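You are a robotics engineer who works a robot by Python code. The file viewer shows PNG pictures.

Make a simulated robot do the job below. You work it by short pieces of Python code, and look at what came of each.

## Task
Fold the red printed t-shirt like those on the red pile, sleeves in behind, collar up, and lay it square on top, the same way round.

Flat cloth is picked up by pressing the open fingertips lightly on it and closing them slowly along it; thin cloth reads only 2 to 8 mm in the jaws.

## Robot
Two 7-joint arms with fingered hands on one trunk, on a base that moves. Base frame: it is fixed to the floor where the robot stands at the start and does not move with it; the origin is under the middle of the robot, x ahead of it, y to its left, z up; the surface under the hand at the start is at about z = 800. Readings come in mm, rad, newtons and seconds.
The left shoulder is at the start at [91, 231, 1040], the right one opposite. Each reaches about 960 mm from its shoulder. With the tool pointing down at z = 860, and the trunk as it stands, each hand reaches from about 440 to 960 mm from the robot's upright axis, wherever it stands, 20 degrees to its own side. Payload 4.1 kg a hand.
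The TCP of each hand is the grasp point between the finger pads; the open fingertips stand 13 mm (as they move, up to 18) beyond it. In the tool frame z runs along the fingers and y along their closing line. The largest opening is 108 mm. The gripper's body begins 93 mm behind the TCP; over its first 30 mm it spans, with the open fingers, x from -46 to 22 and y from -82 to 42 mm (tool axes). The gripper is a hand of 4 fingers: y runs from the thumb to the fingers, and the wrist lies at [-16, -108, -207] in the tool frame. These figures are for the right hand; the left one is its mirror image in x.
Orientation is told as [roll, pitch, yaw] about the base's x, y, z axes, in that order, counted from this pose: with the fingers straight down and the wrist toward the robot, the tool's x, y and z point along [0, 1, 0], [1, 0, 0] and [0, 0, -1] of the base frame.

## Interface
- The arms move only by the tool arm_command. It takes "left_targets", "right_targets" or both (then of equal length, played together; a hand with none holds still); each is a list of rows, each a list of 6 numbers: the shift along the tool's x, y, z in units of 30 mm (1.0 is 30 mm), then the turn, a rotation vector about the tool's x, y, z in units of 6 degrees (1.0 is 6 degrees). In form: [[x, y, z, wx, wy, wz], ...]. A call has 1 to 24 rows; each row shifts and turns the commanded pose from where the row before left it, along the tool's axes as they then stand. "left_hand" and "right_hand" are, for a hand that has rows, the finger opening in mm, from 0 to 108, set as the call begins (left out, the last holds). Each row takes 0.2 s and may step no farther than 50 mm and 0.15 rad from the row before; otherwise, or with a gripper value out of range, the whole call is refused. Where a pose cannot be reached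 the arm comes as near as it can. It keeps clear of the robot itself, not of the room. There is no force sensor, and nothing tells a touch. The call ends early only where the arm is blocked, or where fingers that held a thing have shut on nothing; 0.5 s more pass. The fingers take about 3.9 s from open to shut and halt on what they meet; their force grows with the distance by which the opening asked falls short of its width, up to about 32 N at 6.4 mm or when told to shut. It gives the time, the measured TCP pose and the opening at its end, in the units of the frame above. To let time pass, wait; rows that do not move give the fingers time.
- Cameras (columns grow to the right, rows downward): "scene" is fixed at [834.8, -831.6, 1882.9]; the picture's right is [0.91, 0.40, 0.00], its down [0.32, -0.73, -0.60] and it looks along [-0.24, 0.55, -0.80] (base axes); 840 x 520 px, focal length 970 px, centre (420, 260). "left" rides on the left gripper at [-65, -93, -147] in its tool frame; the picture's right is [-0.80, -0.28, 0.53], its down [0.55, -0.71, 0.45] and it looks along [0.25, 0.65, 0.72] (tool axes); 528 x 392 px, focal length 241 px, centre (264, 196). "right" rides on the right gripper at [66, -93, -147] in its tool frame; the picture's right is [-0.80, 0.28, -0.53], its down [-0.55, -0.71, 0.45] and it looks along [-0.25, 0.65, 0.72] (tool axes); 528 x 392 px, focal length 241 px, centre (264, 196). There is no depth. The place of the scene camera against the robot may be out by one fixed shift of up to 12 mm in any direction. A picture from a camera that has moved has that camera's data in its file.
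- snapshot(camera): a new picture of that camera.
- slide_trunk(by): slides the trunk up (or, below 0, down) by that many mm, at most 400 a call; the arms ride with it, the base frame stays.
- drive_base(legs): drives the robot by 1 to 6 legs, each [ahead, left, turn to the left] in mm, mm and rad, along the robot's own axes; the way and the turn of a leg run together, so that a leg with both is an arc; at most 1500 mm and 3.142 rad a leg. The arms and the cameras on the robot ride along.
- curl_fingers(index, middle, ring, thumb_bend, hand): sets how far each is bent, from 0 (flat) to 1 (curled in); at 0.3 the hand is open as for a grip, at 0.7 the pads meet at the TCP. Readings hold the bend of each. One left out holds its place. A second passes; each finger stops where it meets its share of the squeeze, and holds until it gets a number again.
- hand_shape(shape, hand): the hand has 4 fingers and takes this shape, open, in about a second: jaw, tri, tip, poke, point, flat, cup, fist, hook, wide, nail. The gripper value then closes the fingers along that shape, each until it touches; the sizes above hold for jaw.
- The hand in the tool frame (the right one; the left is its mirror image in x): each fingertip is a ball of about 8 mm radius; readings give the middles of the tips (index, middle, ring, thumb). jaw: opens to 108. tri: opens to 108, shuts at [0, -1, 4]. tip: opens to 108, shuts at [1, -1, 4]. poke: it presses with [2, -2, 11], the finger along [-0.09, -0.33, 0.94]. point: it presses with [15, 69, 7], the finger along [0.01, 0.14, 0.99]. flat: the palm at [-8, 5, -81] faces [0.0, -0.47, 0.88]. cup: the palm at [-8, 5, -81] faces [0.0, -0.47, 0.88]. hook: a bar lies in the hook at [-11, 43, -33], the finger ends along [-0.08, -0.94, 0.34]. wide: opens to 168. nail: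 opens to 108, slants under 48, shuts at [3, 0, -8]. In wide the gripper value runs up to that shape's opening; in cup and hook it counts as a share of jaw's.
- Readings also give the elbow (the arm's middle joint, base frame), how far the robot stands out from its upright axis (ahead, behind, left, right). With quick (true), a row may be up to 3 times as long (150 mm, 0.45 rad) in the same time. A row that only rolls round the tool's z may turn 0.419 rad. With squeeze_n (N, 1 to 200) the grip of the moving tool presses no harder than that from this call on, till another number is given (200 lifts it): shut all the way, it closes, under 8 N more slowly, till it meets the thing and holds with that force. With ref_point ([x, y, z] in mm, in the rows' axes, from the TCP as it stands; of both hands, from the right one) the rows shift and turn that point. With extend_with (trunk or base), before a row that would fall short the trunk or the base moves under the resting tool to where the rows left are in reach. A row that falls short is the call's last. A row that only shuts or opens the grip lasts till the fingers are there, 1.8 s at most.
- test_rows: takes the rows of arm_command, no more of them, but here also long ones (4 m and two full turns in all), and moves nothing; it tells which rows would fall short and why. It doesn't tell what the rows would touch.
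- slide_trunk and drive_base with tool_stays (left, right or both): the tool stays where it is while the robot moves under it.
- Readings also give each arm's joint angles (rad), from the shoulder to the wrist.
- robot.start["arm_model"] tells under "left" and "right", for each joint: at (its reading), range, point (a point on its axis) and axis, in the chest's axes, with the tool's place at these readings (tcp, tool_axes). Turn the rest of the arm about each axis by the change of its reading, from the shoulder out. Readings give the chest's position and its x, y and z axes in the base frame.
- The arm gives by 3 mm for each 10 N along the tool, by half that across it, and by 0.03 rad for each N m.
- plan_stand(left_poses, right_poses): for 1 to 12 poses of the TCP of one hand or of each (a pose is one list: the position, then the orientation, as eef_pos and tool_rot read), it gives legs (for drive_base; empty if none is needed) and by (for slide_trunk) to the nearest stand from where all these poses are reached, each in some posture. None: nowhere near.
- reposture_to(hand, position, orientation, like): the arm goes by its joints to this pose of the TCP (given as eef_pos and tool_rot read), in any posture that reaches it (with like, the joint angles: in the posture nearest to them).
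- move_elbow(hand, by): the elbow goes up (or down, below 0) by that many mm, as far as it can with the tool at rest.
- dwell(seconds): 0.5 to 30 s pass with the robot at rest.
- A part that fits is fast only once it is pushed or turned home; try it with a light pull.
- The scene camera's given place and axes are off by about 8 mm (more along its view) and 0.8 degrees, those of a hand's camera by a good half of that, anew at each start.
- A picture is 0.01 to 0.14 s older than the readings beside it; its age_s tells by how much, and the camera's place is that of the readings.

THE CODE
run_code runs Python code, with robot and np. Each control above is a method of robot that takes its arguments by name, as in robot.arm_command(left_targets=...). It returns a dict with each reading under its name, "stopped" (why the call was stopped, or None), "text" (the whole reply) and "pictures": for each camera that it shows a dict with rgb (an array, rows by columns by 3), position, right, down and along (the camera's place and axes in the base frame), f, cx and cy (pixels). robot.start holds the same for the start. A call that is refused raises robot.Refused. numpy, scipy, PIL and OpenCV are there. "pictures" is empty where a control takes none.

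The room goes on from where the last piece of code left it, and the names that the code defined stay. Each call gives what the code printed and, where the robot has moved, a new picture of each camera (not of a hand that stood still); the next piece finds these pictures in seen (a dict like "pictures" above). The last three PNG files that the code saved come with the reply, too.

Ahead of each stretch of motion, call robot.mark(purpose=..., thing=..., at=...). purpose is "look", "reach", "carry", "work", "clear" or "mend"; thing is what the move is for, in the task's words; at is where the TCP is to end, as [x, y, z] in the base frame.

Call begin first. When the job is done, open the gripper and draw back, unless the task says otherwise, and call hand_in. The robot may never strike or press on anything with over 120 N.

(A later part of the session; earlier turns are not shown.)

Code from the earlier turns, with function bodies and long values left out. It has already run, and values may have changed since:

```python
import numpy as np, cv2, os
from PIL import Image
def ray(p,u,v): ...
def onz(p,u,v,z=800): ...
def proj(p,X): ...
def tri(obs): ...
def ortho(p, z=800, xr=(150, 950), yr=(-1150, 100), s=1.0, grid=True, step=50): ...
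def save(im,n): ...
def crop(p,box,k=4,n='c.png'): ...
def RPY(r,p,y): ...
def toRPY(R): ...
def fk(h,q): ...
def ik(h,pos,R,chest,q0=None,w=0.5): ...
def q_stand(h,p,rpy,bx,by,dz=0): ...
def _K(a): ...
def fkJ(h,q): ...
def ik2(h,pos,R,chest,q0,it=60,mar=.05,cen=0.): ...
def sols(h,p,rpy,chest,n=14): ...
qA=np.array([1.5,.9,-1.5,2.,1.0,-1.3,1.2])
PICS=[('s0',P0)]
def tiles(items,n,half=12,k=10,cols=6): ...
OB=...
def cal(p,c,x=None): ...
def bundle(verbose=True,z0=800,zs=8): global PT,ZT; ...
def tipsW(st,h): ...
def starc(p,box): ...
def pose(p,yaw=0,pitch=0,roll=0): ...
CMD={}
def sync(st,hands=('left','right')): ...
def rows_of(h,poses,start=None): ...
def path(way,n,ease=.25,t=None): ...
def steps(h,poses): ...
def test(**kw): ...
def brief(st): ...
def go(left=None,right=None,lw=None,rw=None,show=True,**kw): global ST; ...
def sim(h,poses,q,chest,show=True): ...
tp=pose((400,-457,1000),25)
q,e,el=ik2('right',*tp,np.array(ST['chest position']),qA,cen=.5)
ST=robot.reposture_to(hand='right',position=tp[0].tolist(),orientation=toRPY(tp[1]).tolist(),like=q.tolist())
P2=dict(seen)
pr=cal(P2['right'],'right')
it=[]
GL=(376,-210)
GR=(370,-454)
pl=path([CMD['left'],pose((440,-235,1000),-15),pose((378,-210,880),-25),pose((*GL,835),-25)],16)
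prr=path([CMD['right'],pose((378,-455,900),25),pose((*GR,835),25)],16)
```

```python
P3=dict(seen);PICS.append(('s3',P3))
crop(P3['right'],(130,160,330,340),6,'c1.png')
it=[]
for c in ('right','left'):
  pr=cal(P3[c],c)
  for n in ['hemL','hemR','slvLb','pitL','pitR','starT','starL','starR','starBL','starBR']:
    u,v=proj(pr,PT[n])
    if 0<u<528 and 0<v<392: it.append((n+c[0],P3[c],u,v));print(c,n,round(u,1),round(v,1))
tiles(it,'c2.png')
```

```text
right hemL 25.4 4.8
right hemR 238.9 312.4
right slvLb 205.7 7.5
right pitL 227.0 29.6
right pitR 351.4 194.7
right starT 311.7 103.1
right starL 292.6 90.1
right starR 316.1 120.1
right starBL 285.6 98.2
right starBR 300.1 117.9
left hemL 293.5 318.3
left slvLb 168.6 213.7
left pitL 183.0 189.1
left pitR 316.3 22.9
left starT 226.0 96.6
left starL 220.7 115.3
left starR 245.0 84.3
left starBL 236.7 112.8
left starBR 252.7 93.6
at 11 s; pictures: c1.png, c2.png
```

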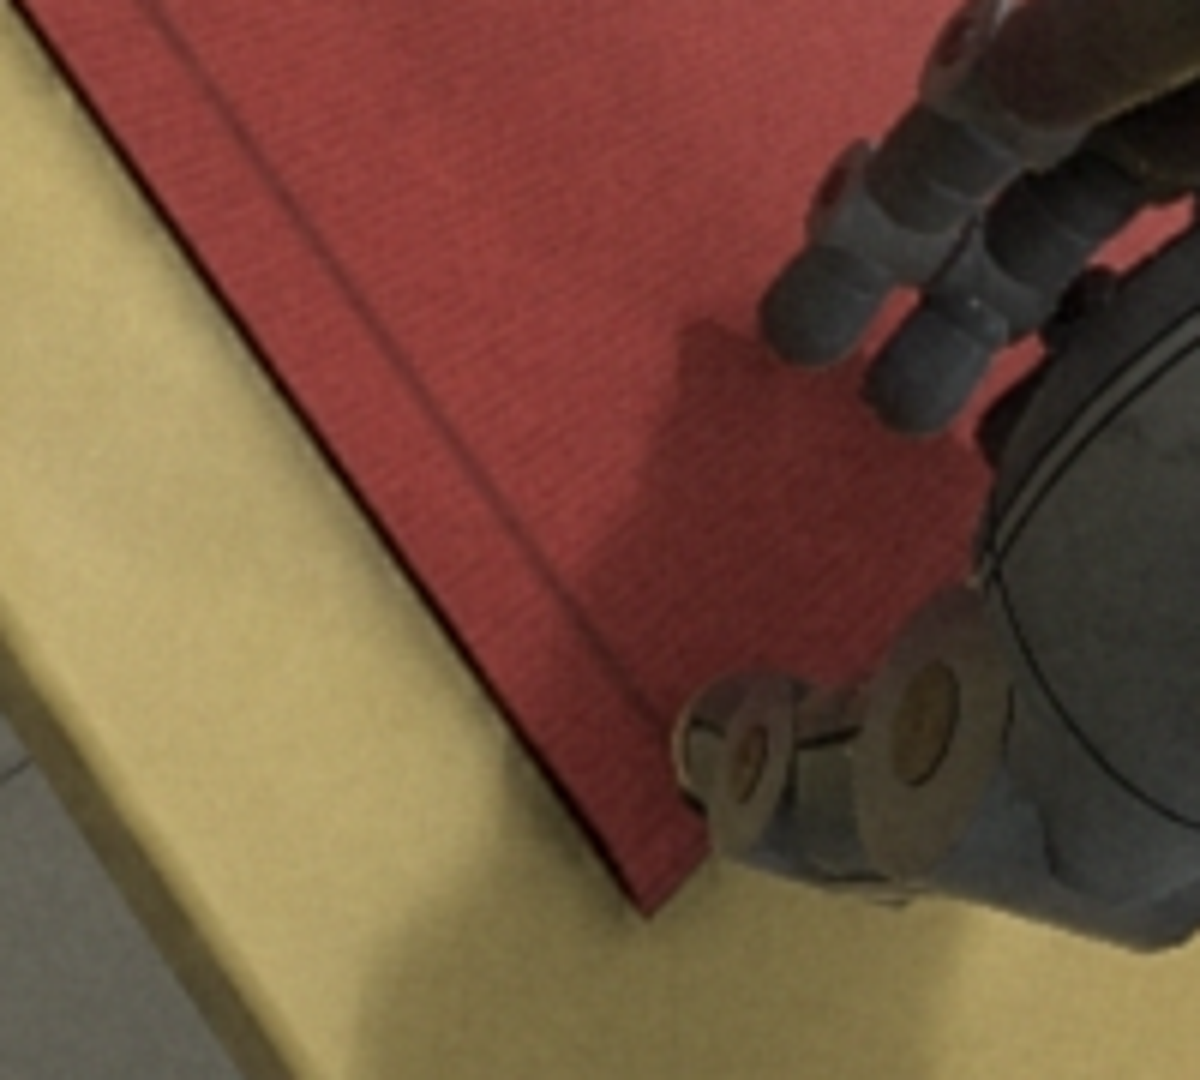

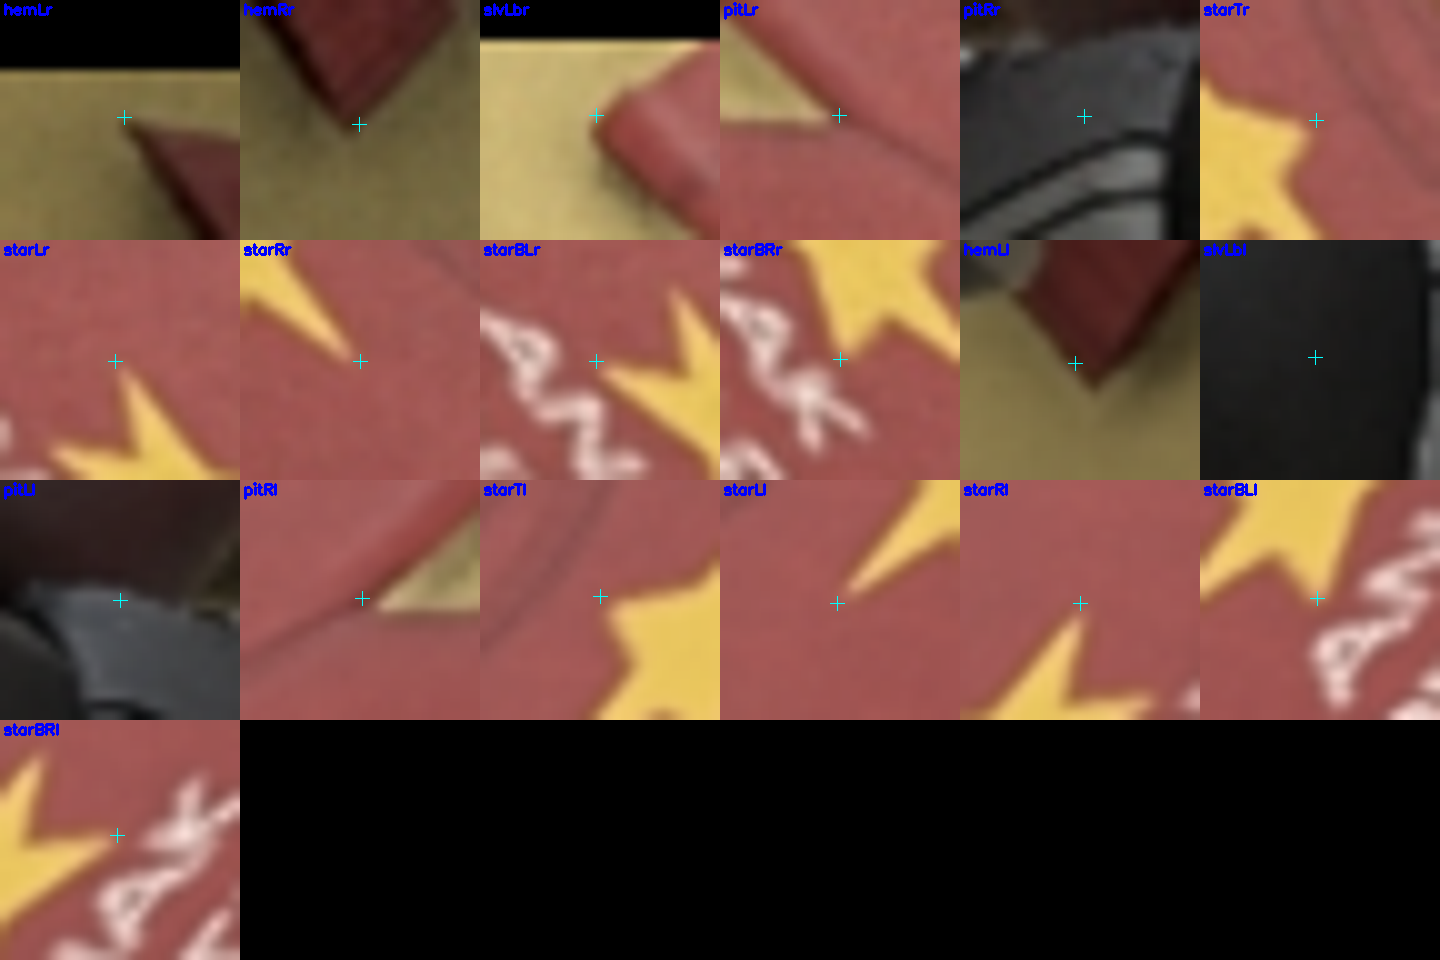

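```python
for n,(u,v) in {'hemL':(25.3,4.8),'hemR':(238.0,312.8),'starT':(311.3,103.5),'starL':(293.1,90.3),'starR':(315.8,120.4),'starBL':(285.4,98.6),'starBR':(300.4,118.4)}.items(): OB[n].append((3,'right',u,v))
for n,(u,v) in {'hemL':(295.4,321),'pitR':(317.2,24),'starT':(226.3,97.1),'starL':(220.9,115.2),'starR':(245.3,84.6),'starBL':(236.8,113.6),'starBR':(252.7,94)}.items(): OB[n].append((3,'left',u,v))
bundle(False);print(ZT,PT['hemL'],PT['hemR'],PT['starT'],PT['pstar'])
robot.mark(purpose="reach",thing="hem of the red printed t-shirt",at=[370,-454,813])
go(path([CMD['left'],pose((*GL,813),-25)],5),path([CMD['right'],pose((*GR,813),25)],5));print(ST['left_fingertips'],ST['right_fingertips'])
```

```text
800.0695315151099 [ 343.75807552 -180.58041273  803.77140491] [ 336.74070488 -481.41479082  805.19804126] [ 643.22957599 -338.53038717  806.43651907] [ 403.91100474 -672.56123239  856.06338163]
t 12.4 stopped None trunk [-166.5, -307.3, 1013.4]
left [ 375.4 -209.1  814.7] err [-0.6  0.9  1.7] rpy [  0.    0.2 -24.8] w 40.3 tipz [802.6 803.2 806.3 803.9] q [ 1.11  1.   -1.11  2.4   0.84 -1.38  1.21]
right [ 370.3 -453.5  814.2] err [0.3 0.5 1.2] rpy [ 0.  -0.4 25.2] w 43.2 tipz [803.1 802.2 806.1 803. ] q [ 1.27  1.23 -1.36  2.45  0.82 -1.11  1.26]
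[[-9.4, 27.3, 4.0], [10.2, 28.8, 3.4], [27.2, 29.0, 0.3], [1.8, -29.2, 2.9]] [[9.3, 28.0, 3.3], [-9.9, 29.0, 4.2], [-27.5, 28.9, 0.3], [-2.5, -29.1, 3.0]]
at 12 s; pictures: scene, right, left
```

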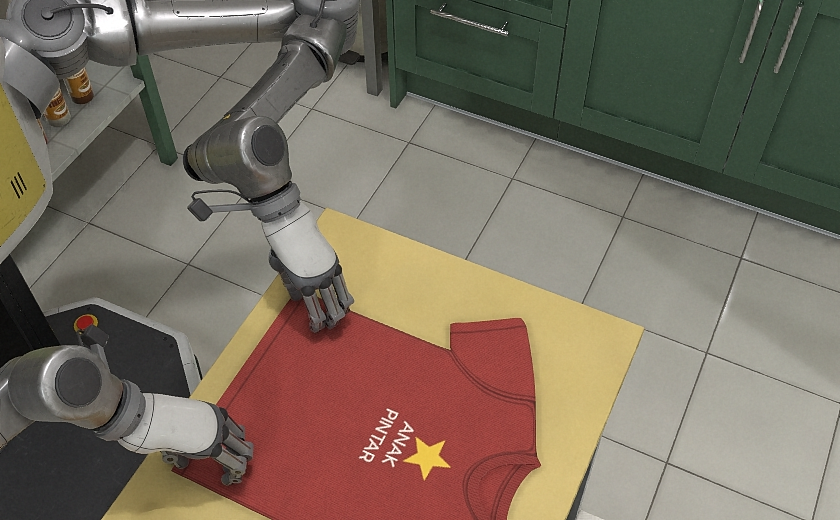

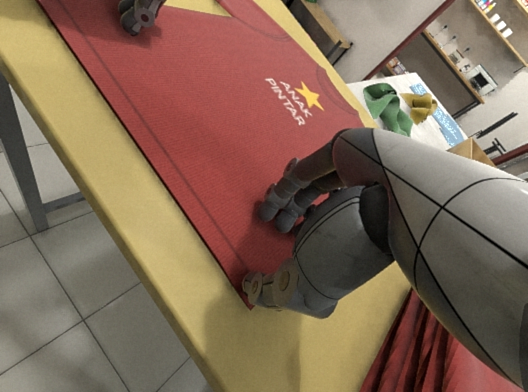

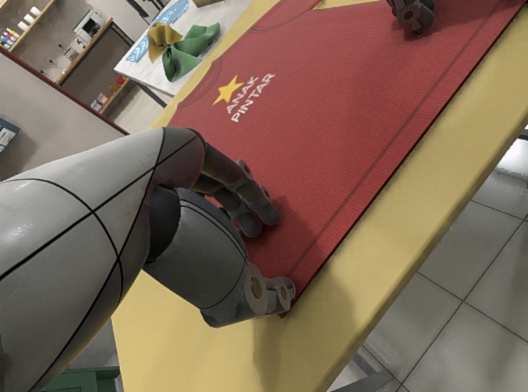

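```python
robot.mark(purpose="work",thing="hem of the red printed t-shirt",at=[370,-454,811])
go([pose((*GL,811),-25)]*10,[pose((*GR,811),25)]*10,0,0);print(ST['left_fingertips'],ST['right_fingertips'])
def zoom2(n='c1.png',st=None,box=(160,130,370,340),k=3):
    pp=(st or ST)['pictures'];a=[]
    for c in ('left','right'):
        if c in pp:
            b=box if c=='right' else (528-box[2],box[1],528-box[0],box[3])
            im=Image.fromarray(pp[c]['rgb']).crop(b);im=np.array(im.resize((im.width*k,im.height*k),Image.BICUBIC))
            a.append((255*(im/255.)**.7).astype(np.uint8))
    save(np.hstack(a),n)
print(ST['pictures'].keys())
if ST['pictures']: zoom2()
```

```text
t 14.9 stopped None trunk [-167.4, -307.2, 1013.4]
left [ 375.4 -209.6  814.7] err [-0.6  0.4  3.7] rpy [  0.   -0.1 -24.8] w 0.0 tipz [802.1 801.9 806.8 802.8] q [ 1.11  1.   -1.11  2.4   0.83 -1.38  1.21]
right [ 371.1 -452.6  814.7] err [1.1 1.4 3.7] rpy [-0.1 -0.5 25.3] w 0.0 tipz [802.3 801.2 805.7 803.3] q [ 1.27  1.23 -1.36  2.45  0.82 -1.11  1.26]
[[-10.1, 4.0, 4.6], [8.5, 4.8, 4.8], [26.5, 0.7, -0.1], [-1.6, -8.0, 3.9]] [[7.5, 4.0, 4.4], [-14.2, 4.5, 5.6], [-27.0, 0.1, 1.1], [-0.1, -12.3, 3.3]]
dict_keys([])
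at 15 s; pictures: scene, right, left
```

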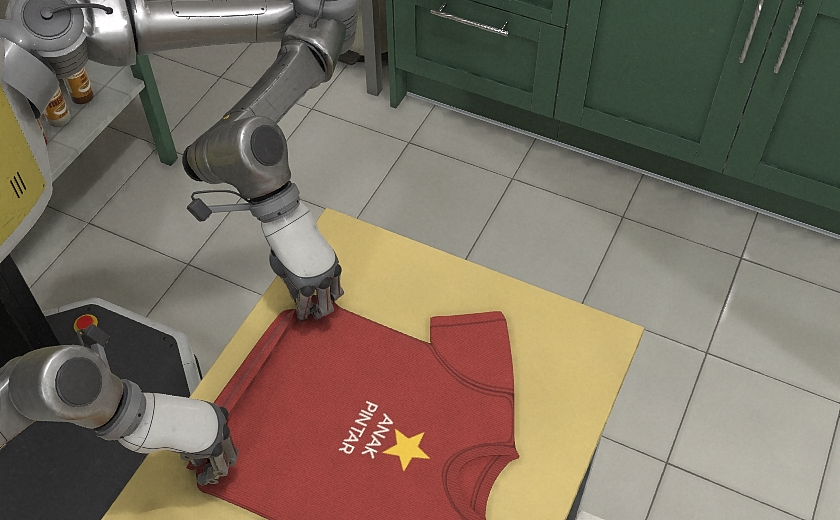

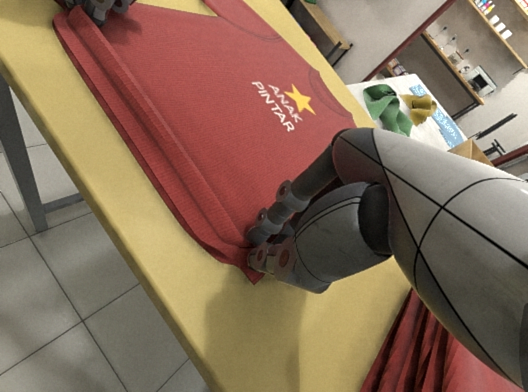

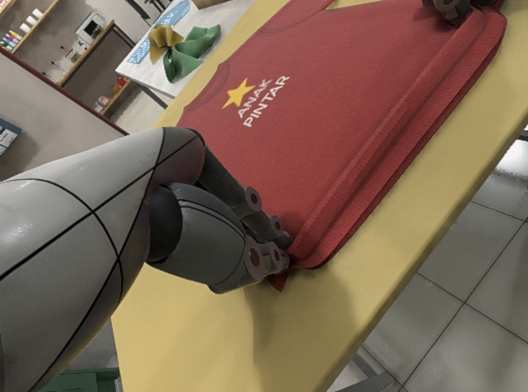

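```python
def zoom2(n='c1.png',box=(190,170,340,320),k=5):
    a=[]
    for c in ('left','right'):
        if c in seen:
            b=box if c=='right' else (528-box[2],box[1],528-box[0],box[3])
            im=Image.fromarray(seen[c]['rgb']).crop(b);im=np.array(im.resize((im.width*k,im.height*k),Image.BICUBIC))
            a.append((255*(im/255.)**.65).astype(np.uint8))
    save(np.hstack(a),n)
zoom2();crop(seen['scene'],(150,250,400,510),4,'c2.png');print(ST['text'])
```

```text
clock: 14.9
left_eef_pos: [375.4, -209.6, 814.7]
left_tool_rot: [0.0, -0.002, -0.433]
left_width: 0.0
left_shape: jaw
left_bend: [0.69, 0.7, 0.72, 0.7]
left_fingertips: [[-10.1, 4.0, 4.6], [8.5, 4.8, 4.8], [26.5, 0.7, -0.1], [-1.6, -8.0, 3.9]]
left_joint angles: [1.11, 0.998, -1.107, 2.402, 0.831, -1.375, 1.206]
left_elbow: [204.0, 181.0, 972.0]
right_eef_pos: [371.1, -452.6, 814.7]
right_tool_rot: [-0.002, -0.009, 0.442]
right_width: 0.0
right_shape: jaw
right_bend: [0.7, 0.7, 0.72, 0.69]
right_fingertips: [[7.5, 4.0, 4.4], [-14.2, 4.5, 5.6], [-27.0, 0.1, 1.1], [-0.1, -12.3, 3.3]]
right_joint angles: [1.274, 1.229, -1.363, 2.447, 0.824, -1.11, 1.257]
right_elbow: [166.0, -837.0, 1049.0]
left joints allow a turn about the tool's z of: [4.189, -1.571]
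right joints allow a turn about the tool's z of: [1.745, -4.189]
trunk travel left (down, up): [-521.0, 419.0]
robot x, y, heading: [-168.3, -306.4, -0.001]
stands out: [600.0, 290.0, 560.0, 600.0]
chest position: [-167.4, -307.2, 1013.4]
chest axes: [[1.0, 0.0006, -0.0023], [-0.0006, 1.0, 0.0001], [0.0023, -0.0001, 1.0]]
at 15 s; pictures: c1.png, c2.png
```

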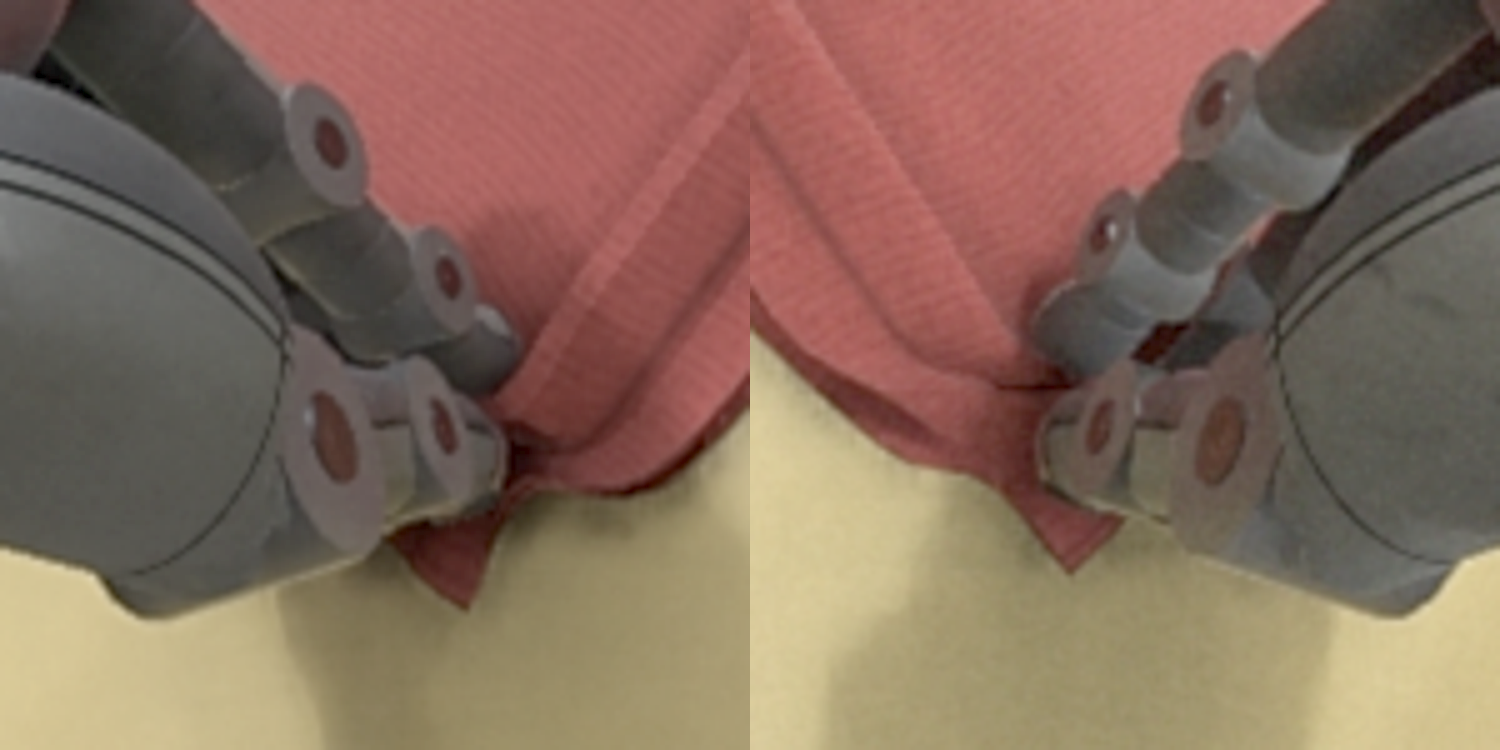

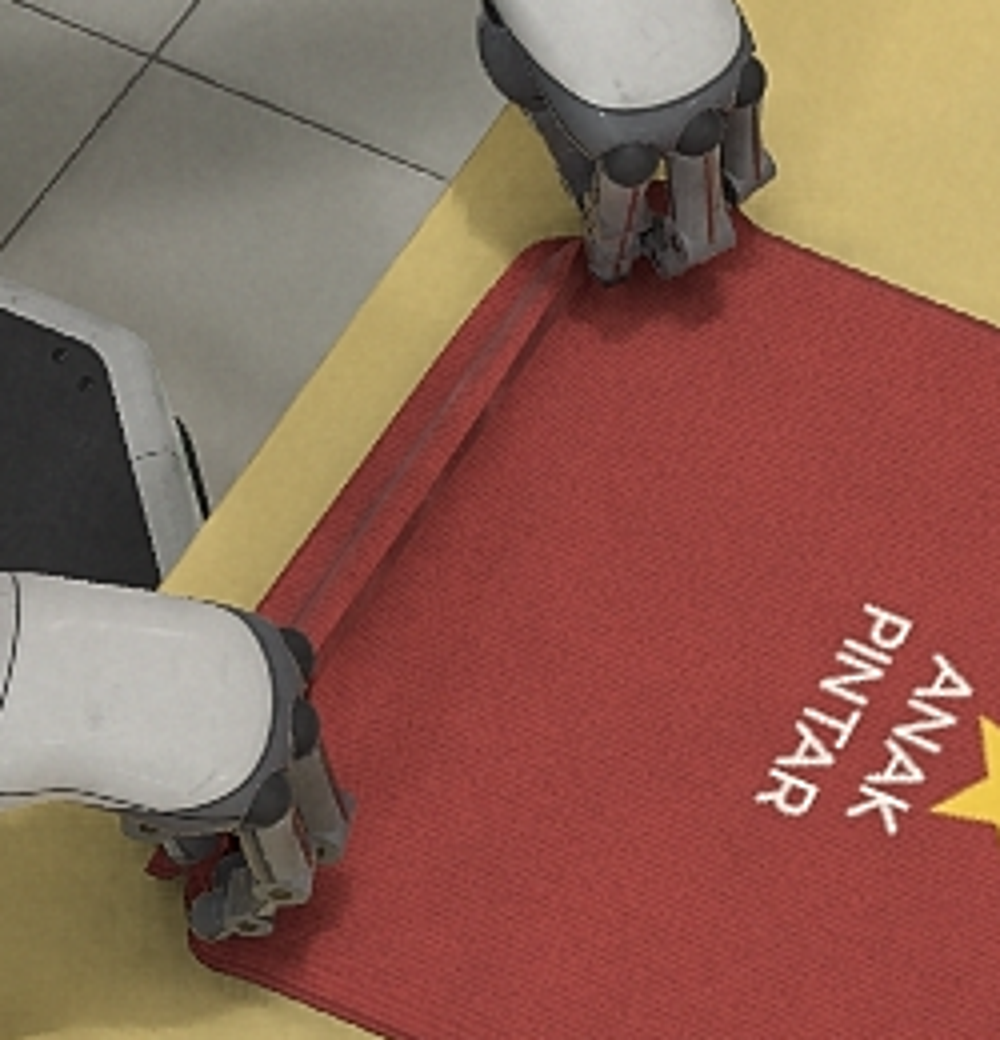

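```python
robot.mark(purpose="work",thing="turn the red printed t-shirt over",at=[385,-445,930])
pl=path([CMD['left'],pose((378,-210,840),-25),pose((388,-201,930),-22)],9);prr=path([CMD['right'],pose((373,-454,840),25),pose((385,-445,930),22)],9)
go(pl,prr);print(ST['left_fingertips'],ST['right_fingertips'])
```

```text
t 17.4 stopped None trunk [-165.8, -307.3, 1014.6]
left [ 387.1 -199.6  930.7] err [-0.9  1.4  0.7] rpy [ -0.2  -0.1 -21.9] w 0.0 tipz [918.1 917.6 922.7 918.8] q [ 1.32  1.06 -0.94  2.37  1.16 -1.47  1.2 ]
right [ 385.8 -444.5  929.6] err [ 0.8  0.5 -0.4] rpy [ 0.2 -0.3 22.2] w 0.0 tipz [916.3 916.7 920.4 918.3] q [ 1.53  1.26 -1.25  2.4   1.19 -1.2   1.22]
[[-10.1, 4.0, 4.6], [8.2, 4.8, 5.1], [26.5, 0.7, -0.1], [-1.6, -8.0, 3.9]] [[9.7, 3.5, 5.3], [-12.4, 5.4, 4.9], [-27.0, 0.1, 1.1], [1.0, -11.6, 3.2]]
at 18 s; pictures: scene, right, left
```

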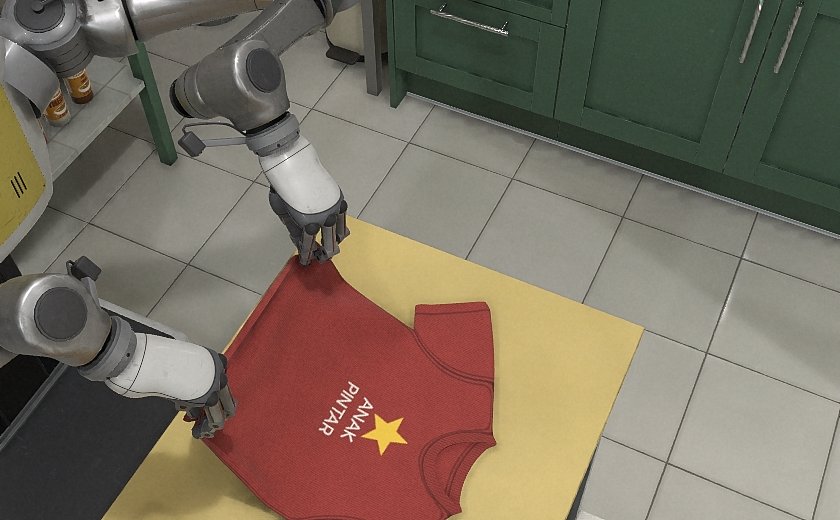

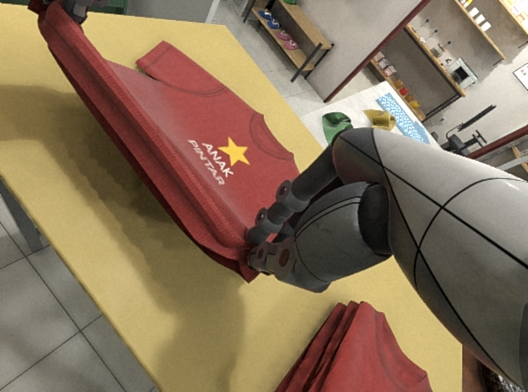

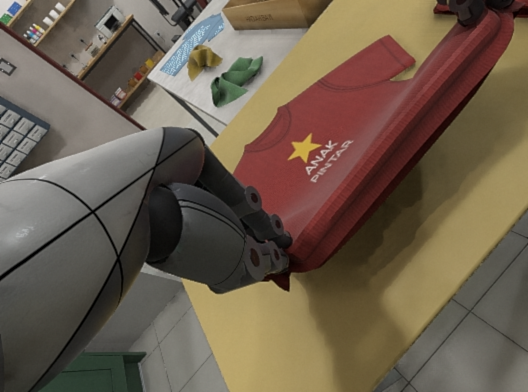

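```python
YC=-295
def pair(x,z,half,yaw,yc=None,pitch=0):
    yc=YC if yc is None else yc
    return pose((x,yc+half,z),-yaw,pitch),pose((x,yc-half,z),yaw,pitch)
W=[pair(372,1040,122,17,-306),pair(338,1130,122,12),pair(330,1180,122,10)]
pl=path([CMD['left']]+[w[0] for w in W],15);prr=path([CMD['right']]+[w[1] for w in W],15)
print(steps('left',pl),steps('right',prr));tx=test(left=pl,right=prr);print(tx)
if tx.startswith('every'):
    robot.mark(purpose="work",thing="turn the red printed t-shirt over",at=[330,-417,1180])
    go(pl,prr)
```

```text
(np.float64(21.8), np.float64(0.019)) (np.float64(21.8), np.float64(0.019))
every row is in reach
left fingertips at the last pose, as now bent (base frame): [[330.0, -182.0, 1176.0], [335.0, -165.0, 1176.0], [333.0, -145.0, 1181.0], [320.0, -171.0, 1177.0]]
right fingertips at the last pose, as now bent (base frame): [[332.0, -408.0, 1174.0], [336.0, -429.0, 1174.0], [334.0, -444.0, 1178.0], [318.0, -419.0, 1176.0]]
t 21.3 stopped None trunk [-166.4, -307.1, 1013.8]
left [ 328.8 -172.2 1180.8] err [-1.2  0.8  0.8] rpy [ -0.2   0.2 -10.2] w 0.0 tipz [1168.2 1167.7 1172.8 1168.9] q [ 1.88  1.16 -0.81  2.13  1.74 -1.77  1.28]
right [ 329.6 -417.  1179.8] err [-0.4  0.  -0.2] rpy [ 0.3 -0.2 10.3] w 0.0 tipz [1166.6 1165.9 1170.6 1168.6] q [ 2.05  1.18 -1.03  2.13  1.77 -1.63  1.3 ]
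at 21 s; pictures: scene, right, left
```

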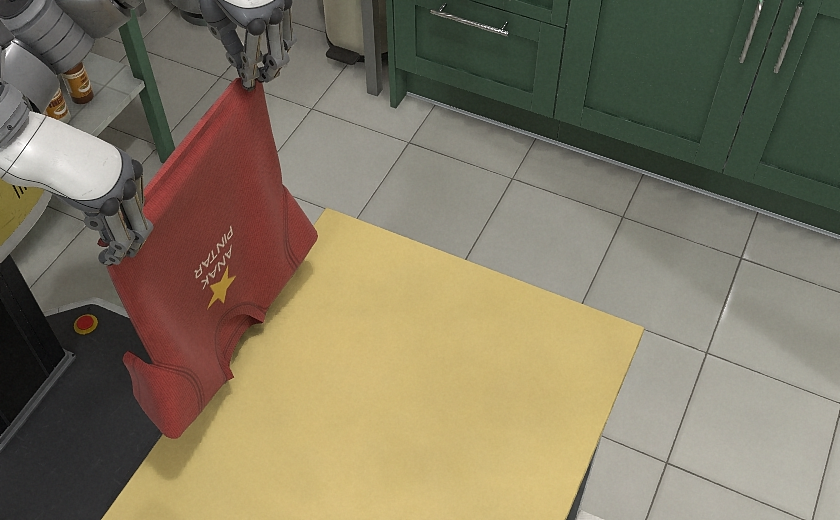

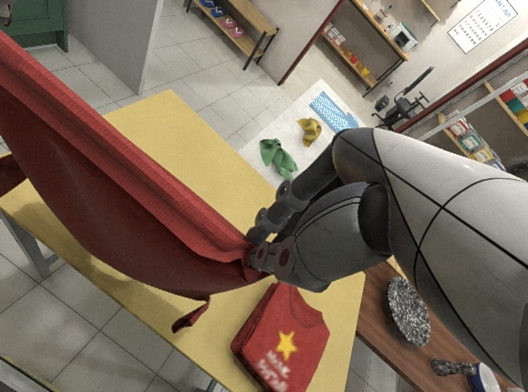

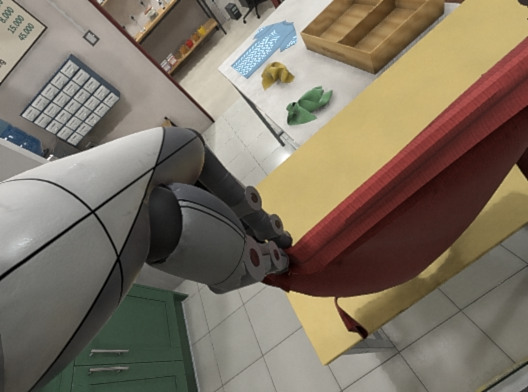

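```python
P4=dict(seen);PICS.append(('s4',P4))
crop(seen['scene'],(100,160,360,480),4,'c1.png')
ps=cal(seen['scene'],'scene')
for nm,(u,v) in {'colL':(263,322),'colR':(232,378)}.items():
    for z in (800,810,820,830):print(nm,z,onz(ps,u,v,z).round())
print(proj(ps,[330,-245,800]),proj(ps,[330,-345,800]))
crop(seen['right'],(150,240,350,392),5,'c2.png')
```

```text
colL 800 [ 326. -246.  800.]
colL 810 [ 331. -252.  810.]
colL 820 [ 335. -257.  820.]
colL 830 [ 340. -262.  830.]
colR 800 [ 334. -338.  800.]
colR 810 [ 338. -343.  810.]
colR 820 [ 343. -347.  820.]
colR 830 [ 347. -352.  830.]
[265.89979784 322.2463683 ] [226.86191023 380.97006   ]
at 21 s; pictures: c1.png, c2.png
```

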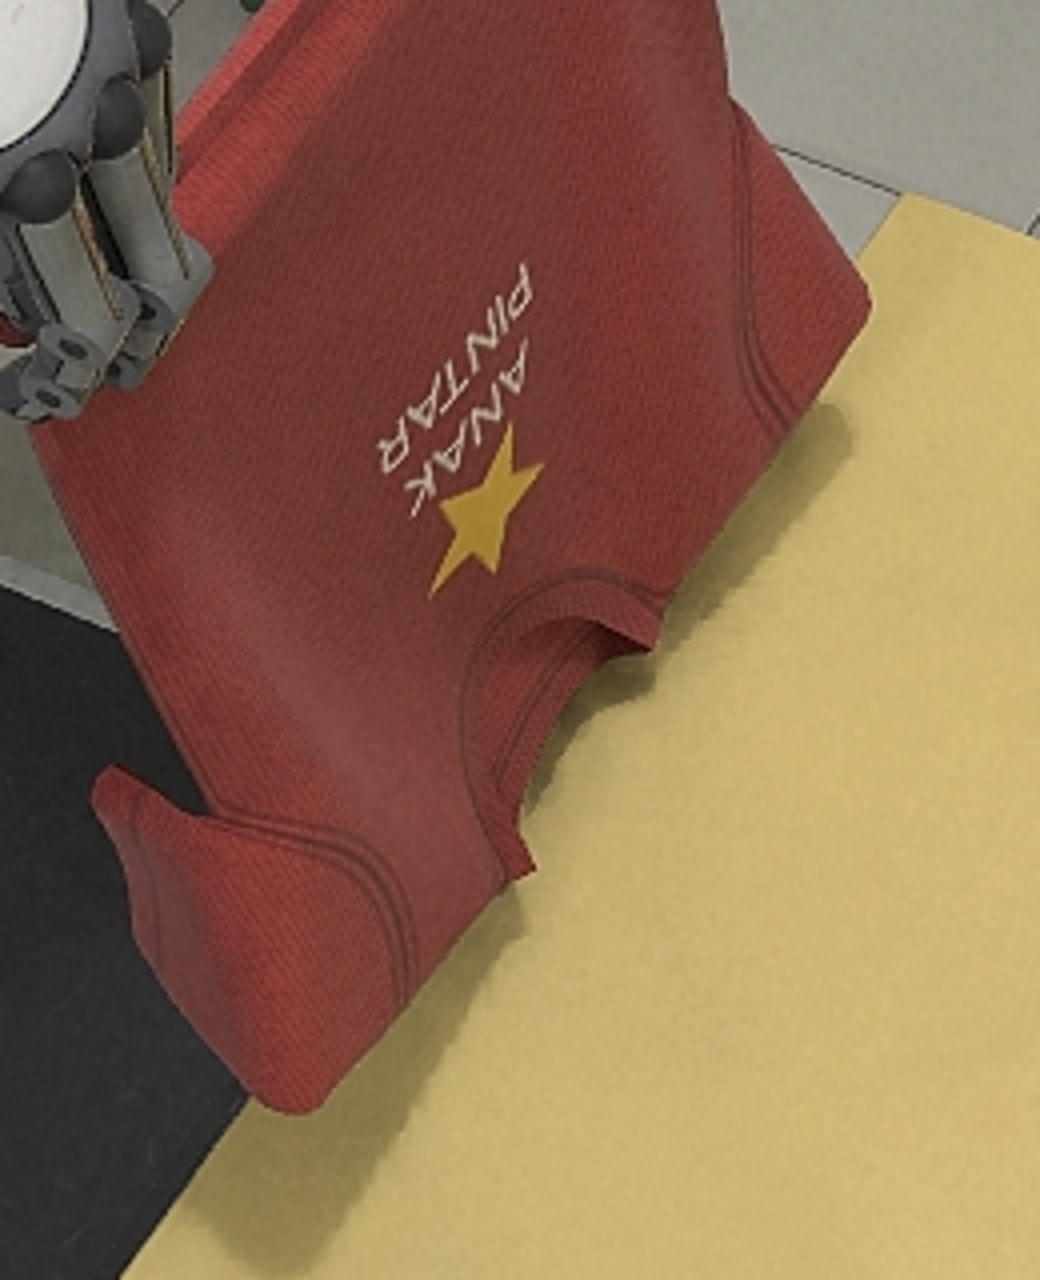

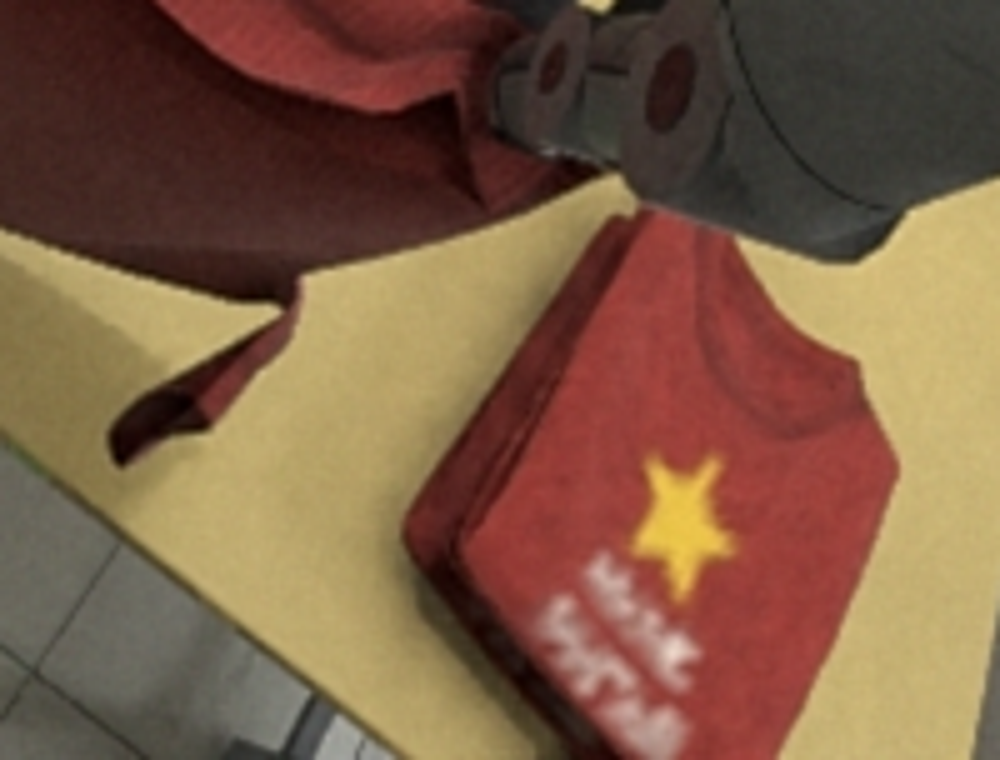

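```python
W=[pair(355,1168,122,9),pair(400,1126,122,8),pair(550,978,122,3),pair(685,850,122,0),pair(715,826,122,0)]
pl=path([CMD['left']]+[w[0] for w in W],24,ease=.2);prr=path([CMD['right']]+[w[1] for w in W],24,ease=.2)
print(steps('left',pl),steps('right',prr));tx=test(left=pl,right=prr);print(tx)
if tx.startswith('every'):
    robot.mark(purpose="work",thing="turn the red printed t-shirt over",at=[715,-417,826])
    go(pl,prr)
```

```text
(np.float64(26.5), np.float64(0.011)) (np.float64(26.5), np.float64(0.011))
every row is in reach
left fingertips at the last pose, as now bent (base frame): [[717.0, -182.0, 822.0], [719.0, -164.0, 822.0], [714.0, -145.0, 827.0], [706.0, -173.0, 823.0]]
right fingertips at the last pose, as now bent (base frame): [[719.0, -406.0, 822.0], [721.0, -427.0, 821.0], [716.0, -442.0, 826.0], [704.0, -414.0, 824.0]]
t 30.3 stopped None trunk [-164.0, -307.1, 1014.0]
left [ 714.5 -171.7  826.8] err [-0.5  1.3  0.8] rpy [-0.2 -0.1 -0.1] w 0.0 tipz [814.2 813.7 818.8 814.9] q [ 1.44  0.56 -1.24  1.04  1.04 -1.09  0.87]
right [ 715.2 -415.2  827.2] err [0.2 1.8 1.2] rpy [ 0.3 -0.2  0.2] w 0.0 tipz [814.  813.3 818.  816.9] q [ 1.53  0.54 -1.43  1.02  1.16 -1.01  0.95]
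at 30 s; pictures: scene, right, left
```

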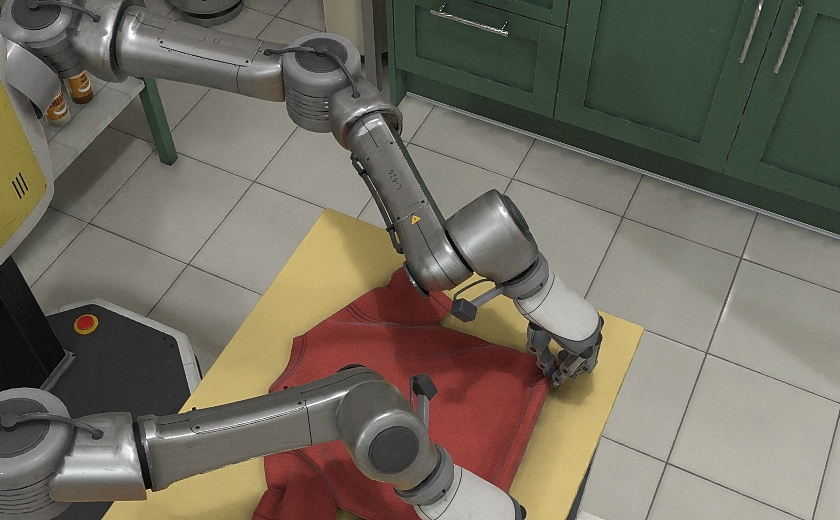

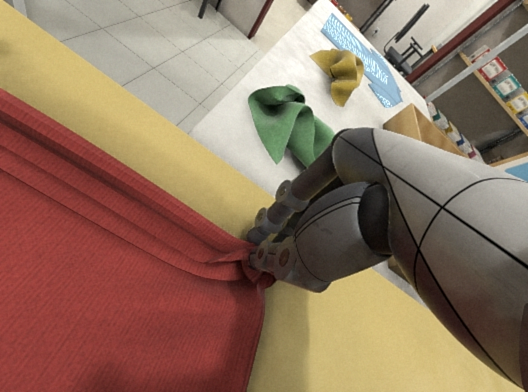

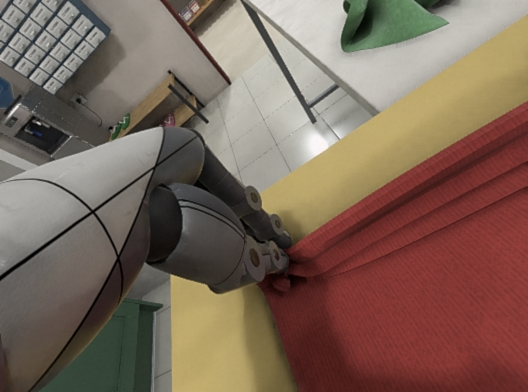

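```python
def orth(c='scene',z=804,n='c1.png',xr=(280,820),yr=(-620,-20),s=1.7,pics=None,step=50):
    im=ortho(cal((pics or seen)[c],c),z=z,xr=xr,yr=yr,s=s,step=step)
    save((255*(im/255.)**.8).astype(np.uint8),n)
orth();zoom2('c2.png',box=(130,170,330,370),k=4)
```

```text
at 30 s; pictures: c1.png, c2.png
```

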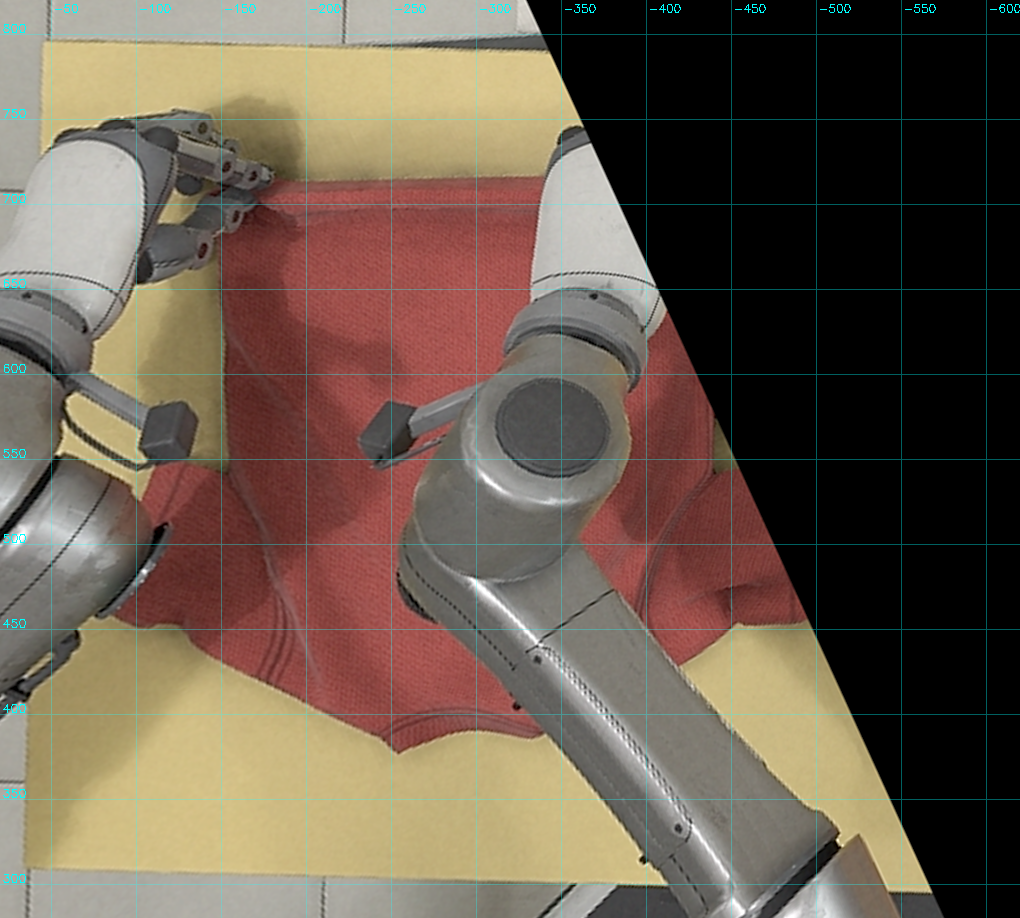

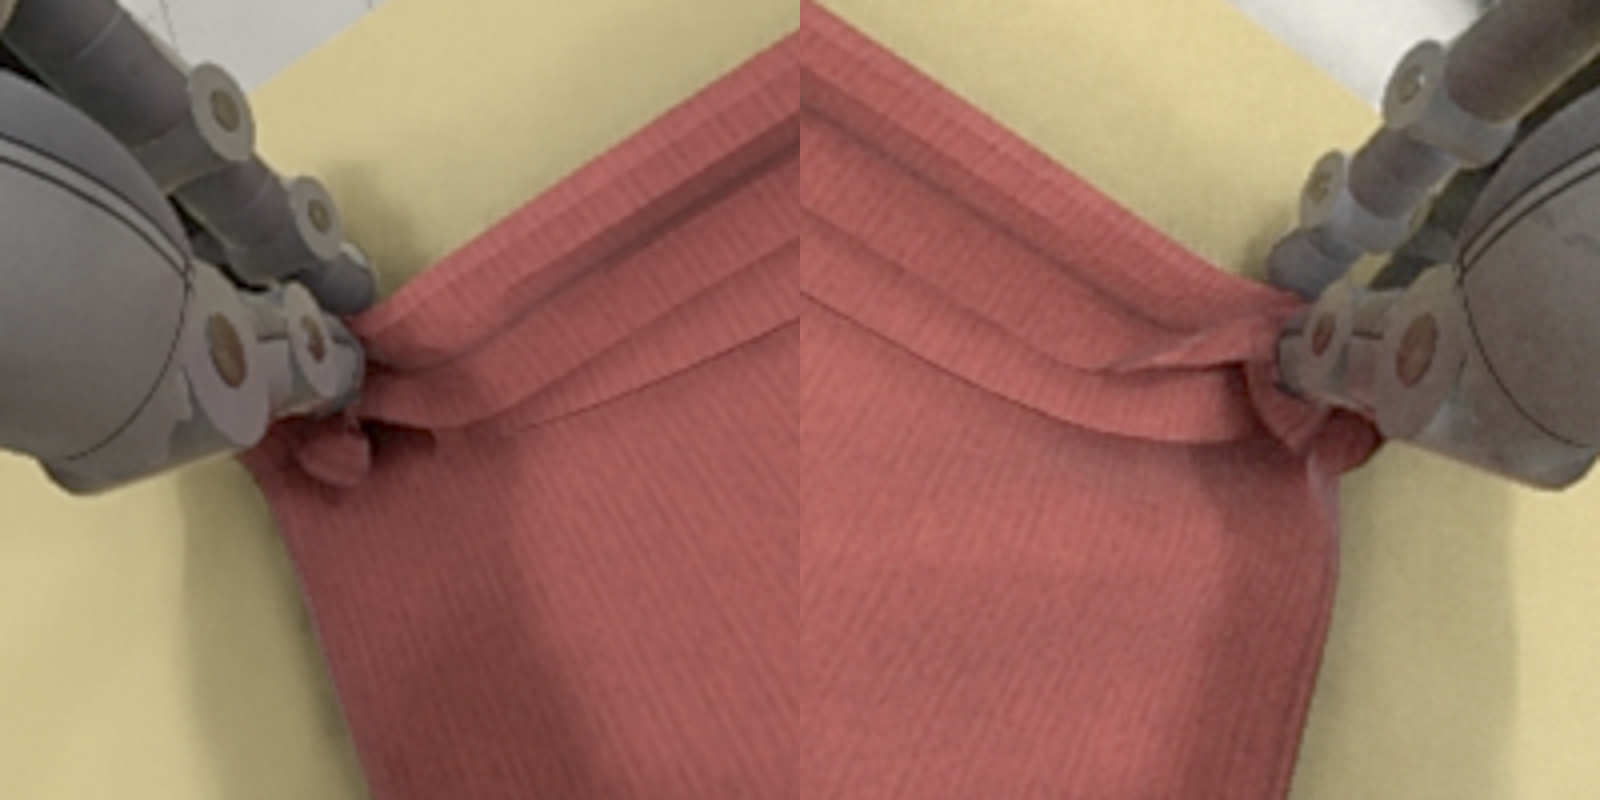

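```python
W=[pair(736,832,122,0),pair(738,880,122,0)]
pl=path([CMD['left'],W[0][0]],7)+path([W[0][0],W[1][0]],5);prr=path([CMD['right'],W[0][1]],7)+path([W[0][1],W[1][1]],5)
tx=test(left=pl,right=prr);print(tx)
if tx.startswith('every'):
    robot.mark(purpose="clear",thing="hem of the red printed t-shirt",at=[738,-417,880])
    go(pl,prr,42,42)
```

```text
every row is in reach
left fingertips at the last pose, as now bent (base frame): [[740.0, -182.0, 876.0], [742.0, -164.0, 876.0], [737.0, -145.0, 881.0], [729.0, -173.0, 877.0]]
right fingertips at the last pose, as now bent (base frame): [[742.0, -407.0, 876.0], [743.0, -428.0, 875.0], [738.0, -443.0, 880.0], [728.0, -415.0, 878.0]]
t 34.3 stopped None trunk [-163.7, -307.2, 1014.0]
left [ 736.6 -171.7  880.7] err [-1.4  1.3  0.7] rpy [-0.1 -0.1 -0.1] w 41.8 tipz [868.8 868.6 873.2 870.1] q [ 1.54  0.48 -1.2   0.82  1.13 -1.12  0.72]
right [ 738.4 -415.7  880.7] err [0.4 1.3 0.7] rpy [ 0.3 -0.2  0.2] w 42.5 tipz [868.7 868.8 872.4 869.8] q [ 1.61  0.45 -1.38  0.78  1.26 -1.05  0.76]
at 34 s; pictures: scene, right, left
```

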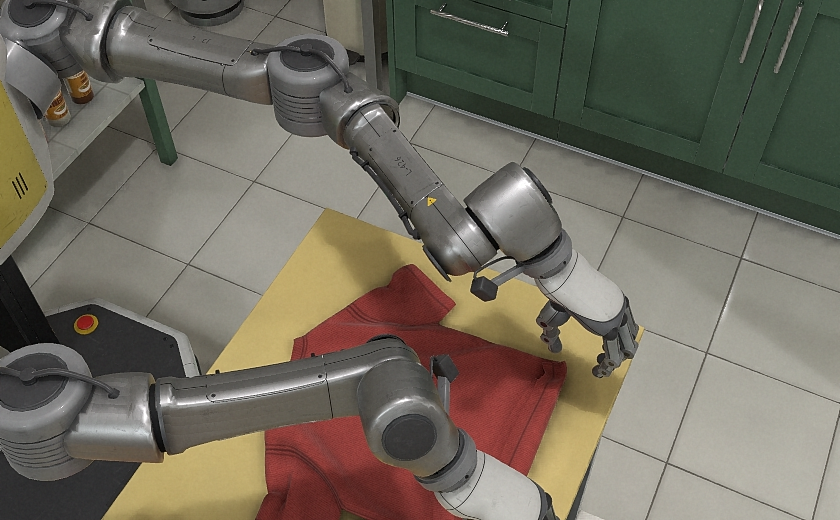

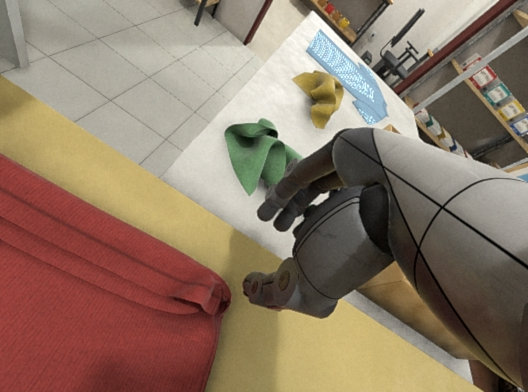

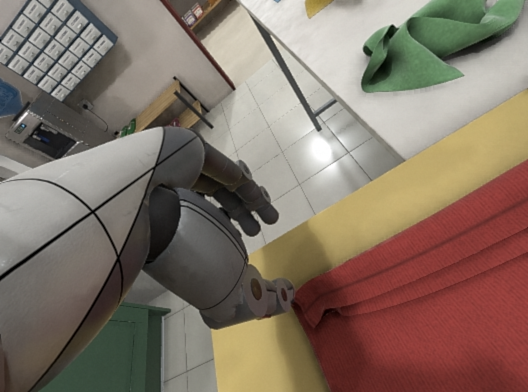

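```python
P5=dict(seen);PICS.append(('s5',P5))
orth();zoom2('c2.png',box=(90,210,290,370),k=4)
a=ortho(cal(seen['left'],'left'),z=808,xr=(620,800),yr=(-300,-110),s=4,step=20);b=ortho(cal(seen['right'],'right'),z=808,xr=(620,800),yr=(-480,-290),s=4,step=20)
save((255*(np.hstack([a,b])/255.)**.7).astype(np.uint8),'c3.png')
```

```text
at 34 s; pictures: c1.png, c2.png, c3.png
```

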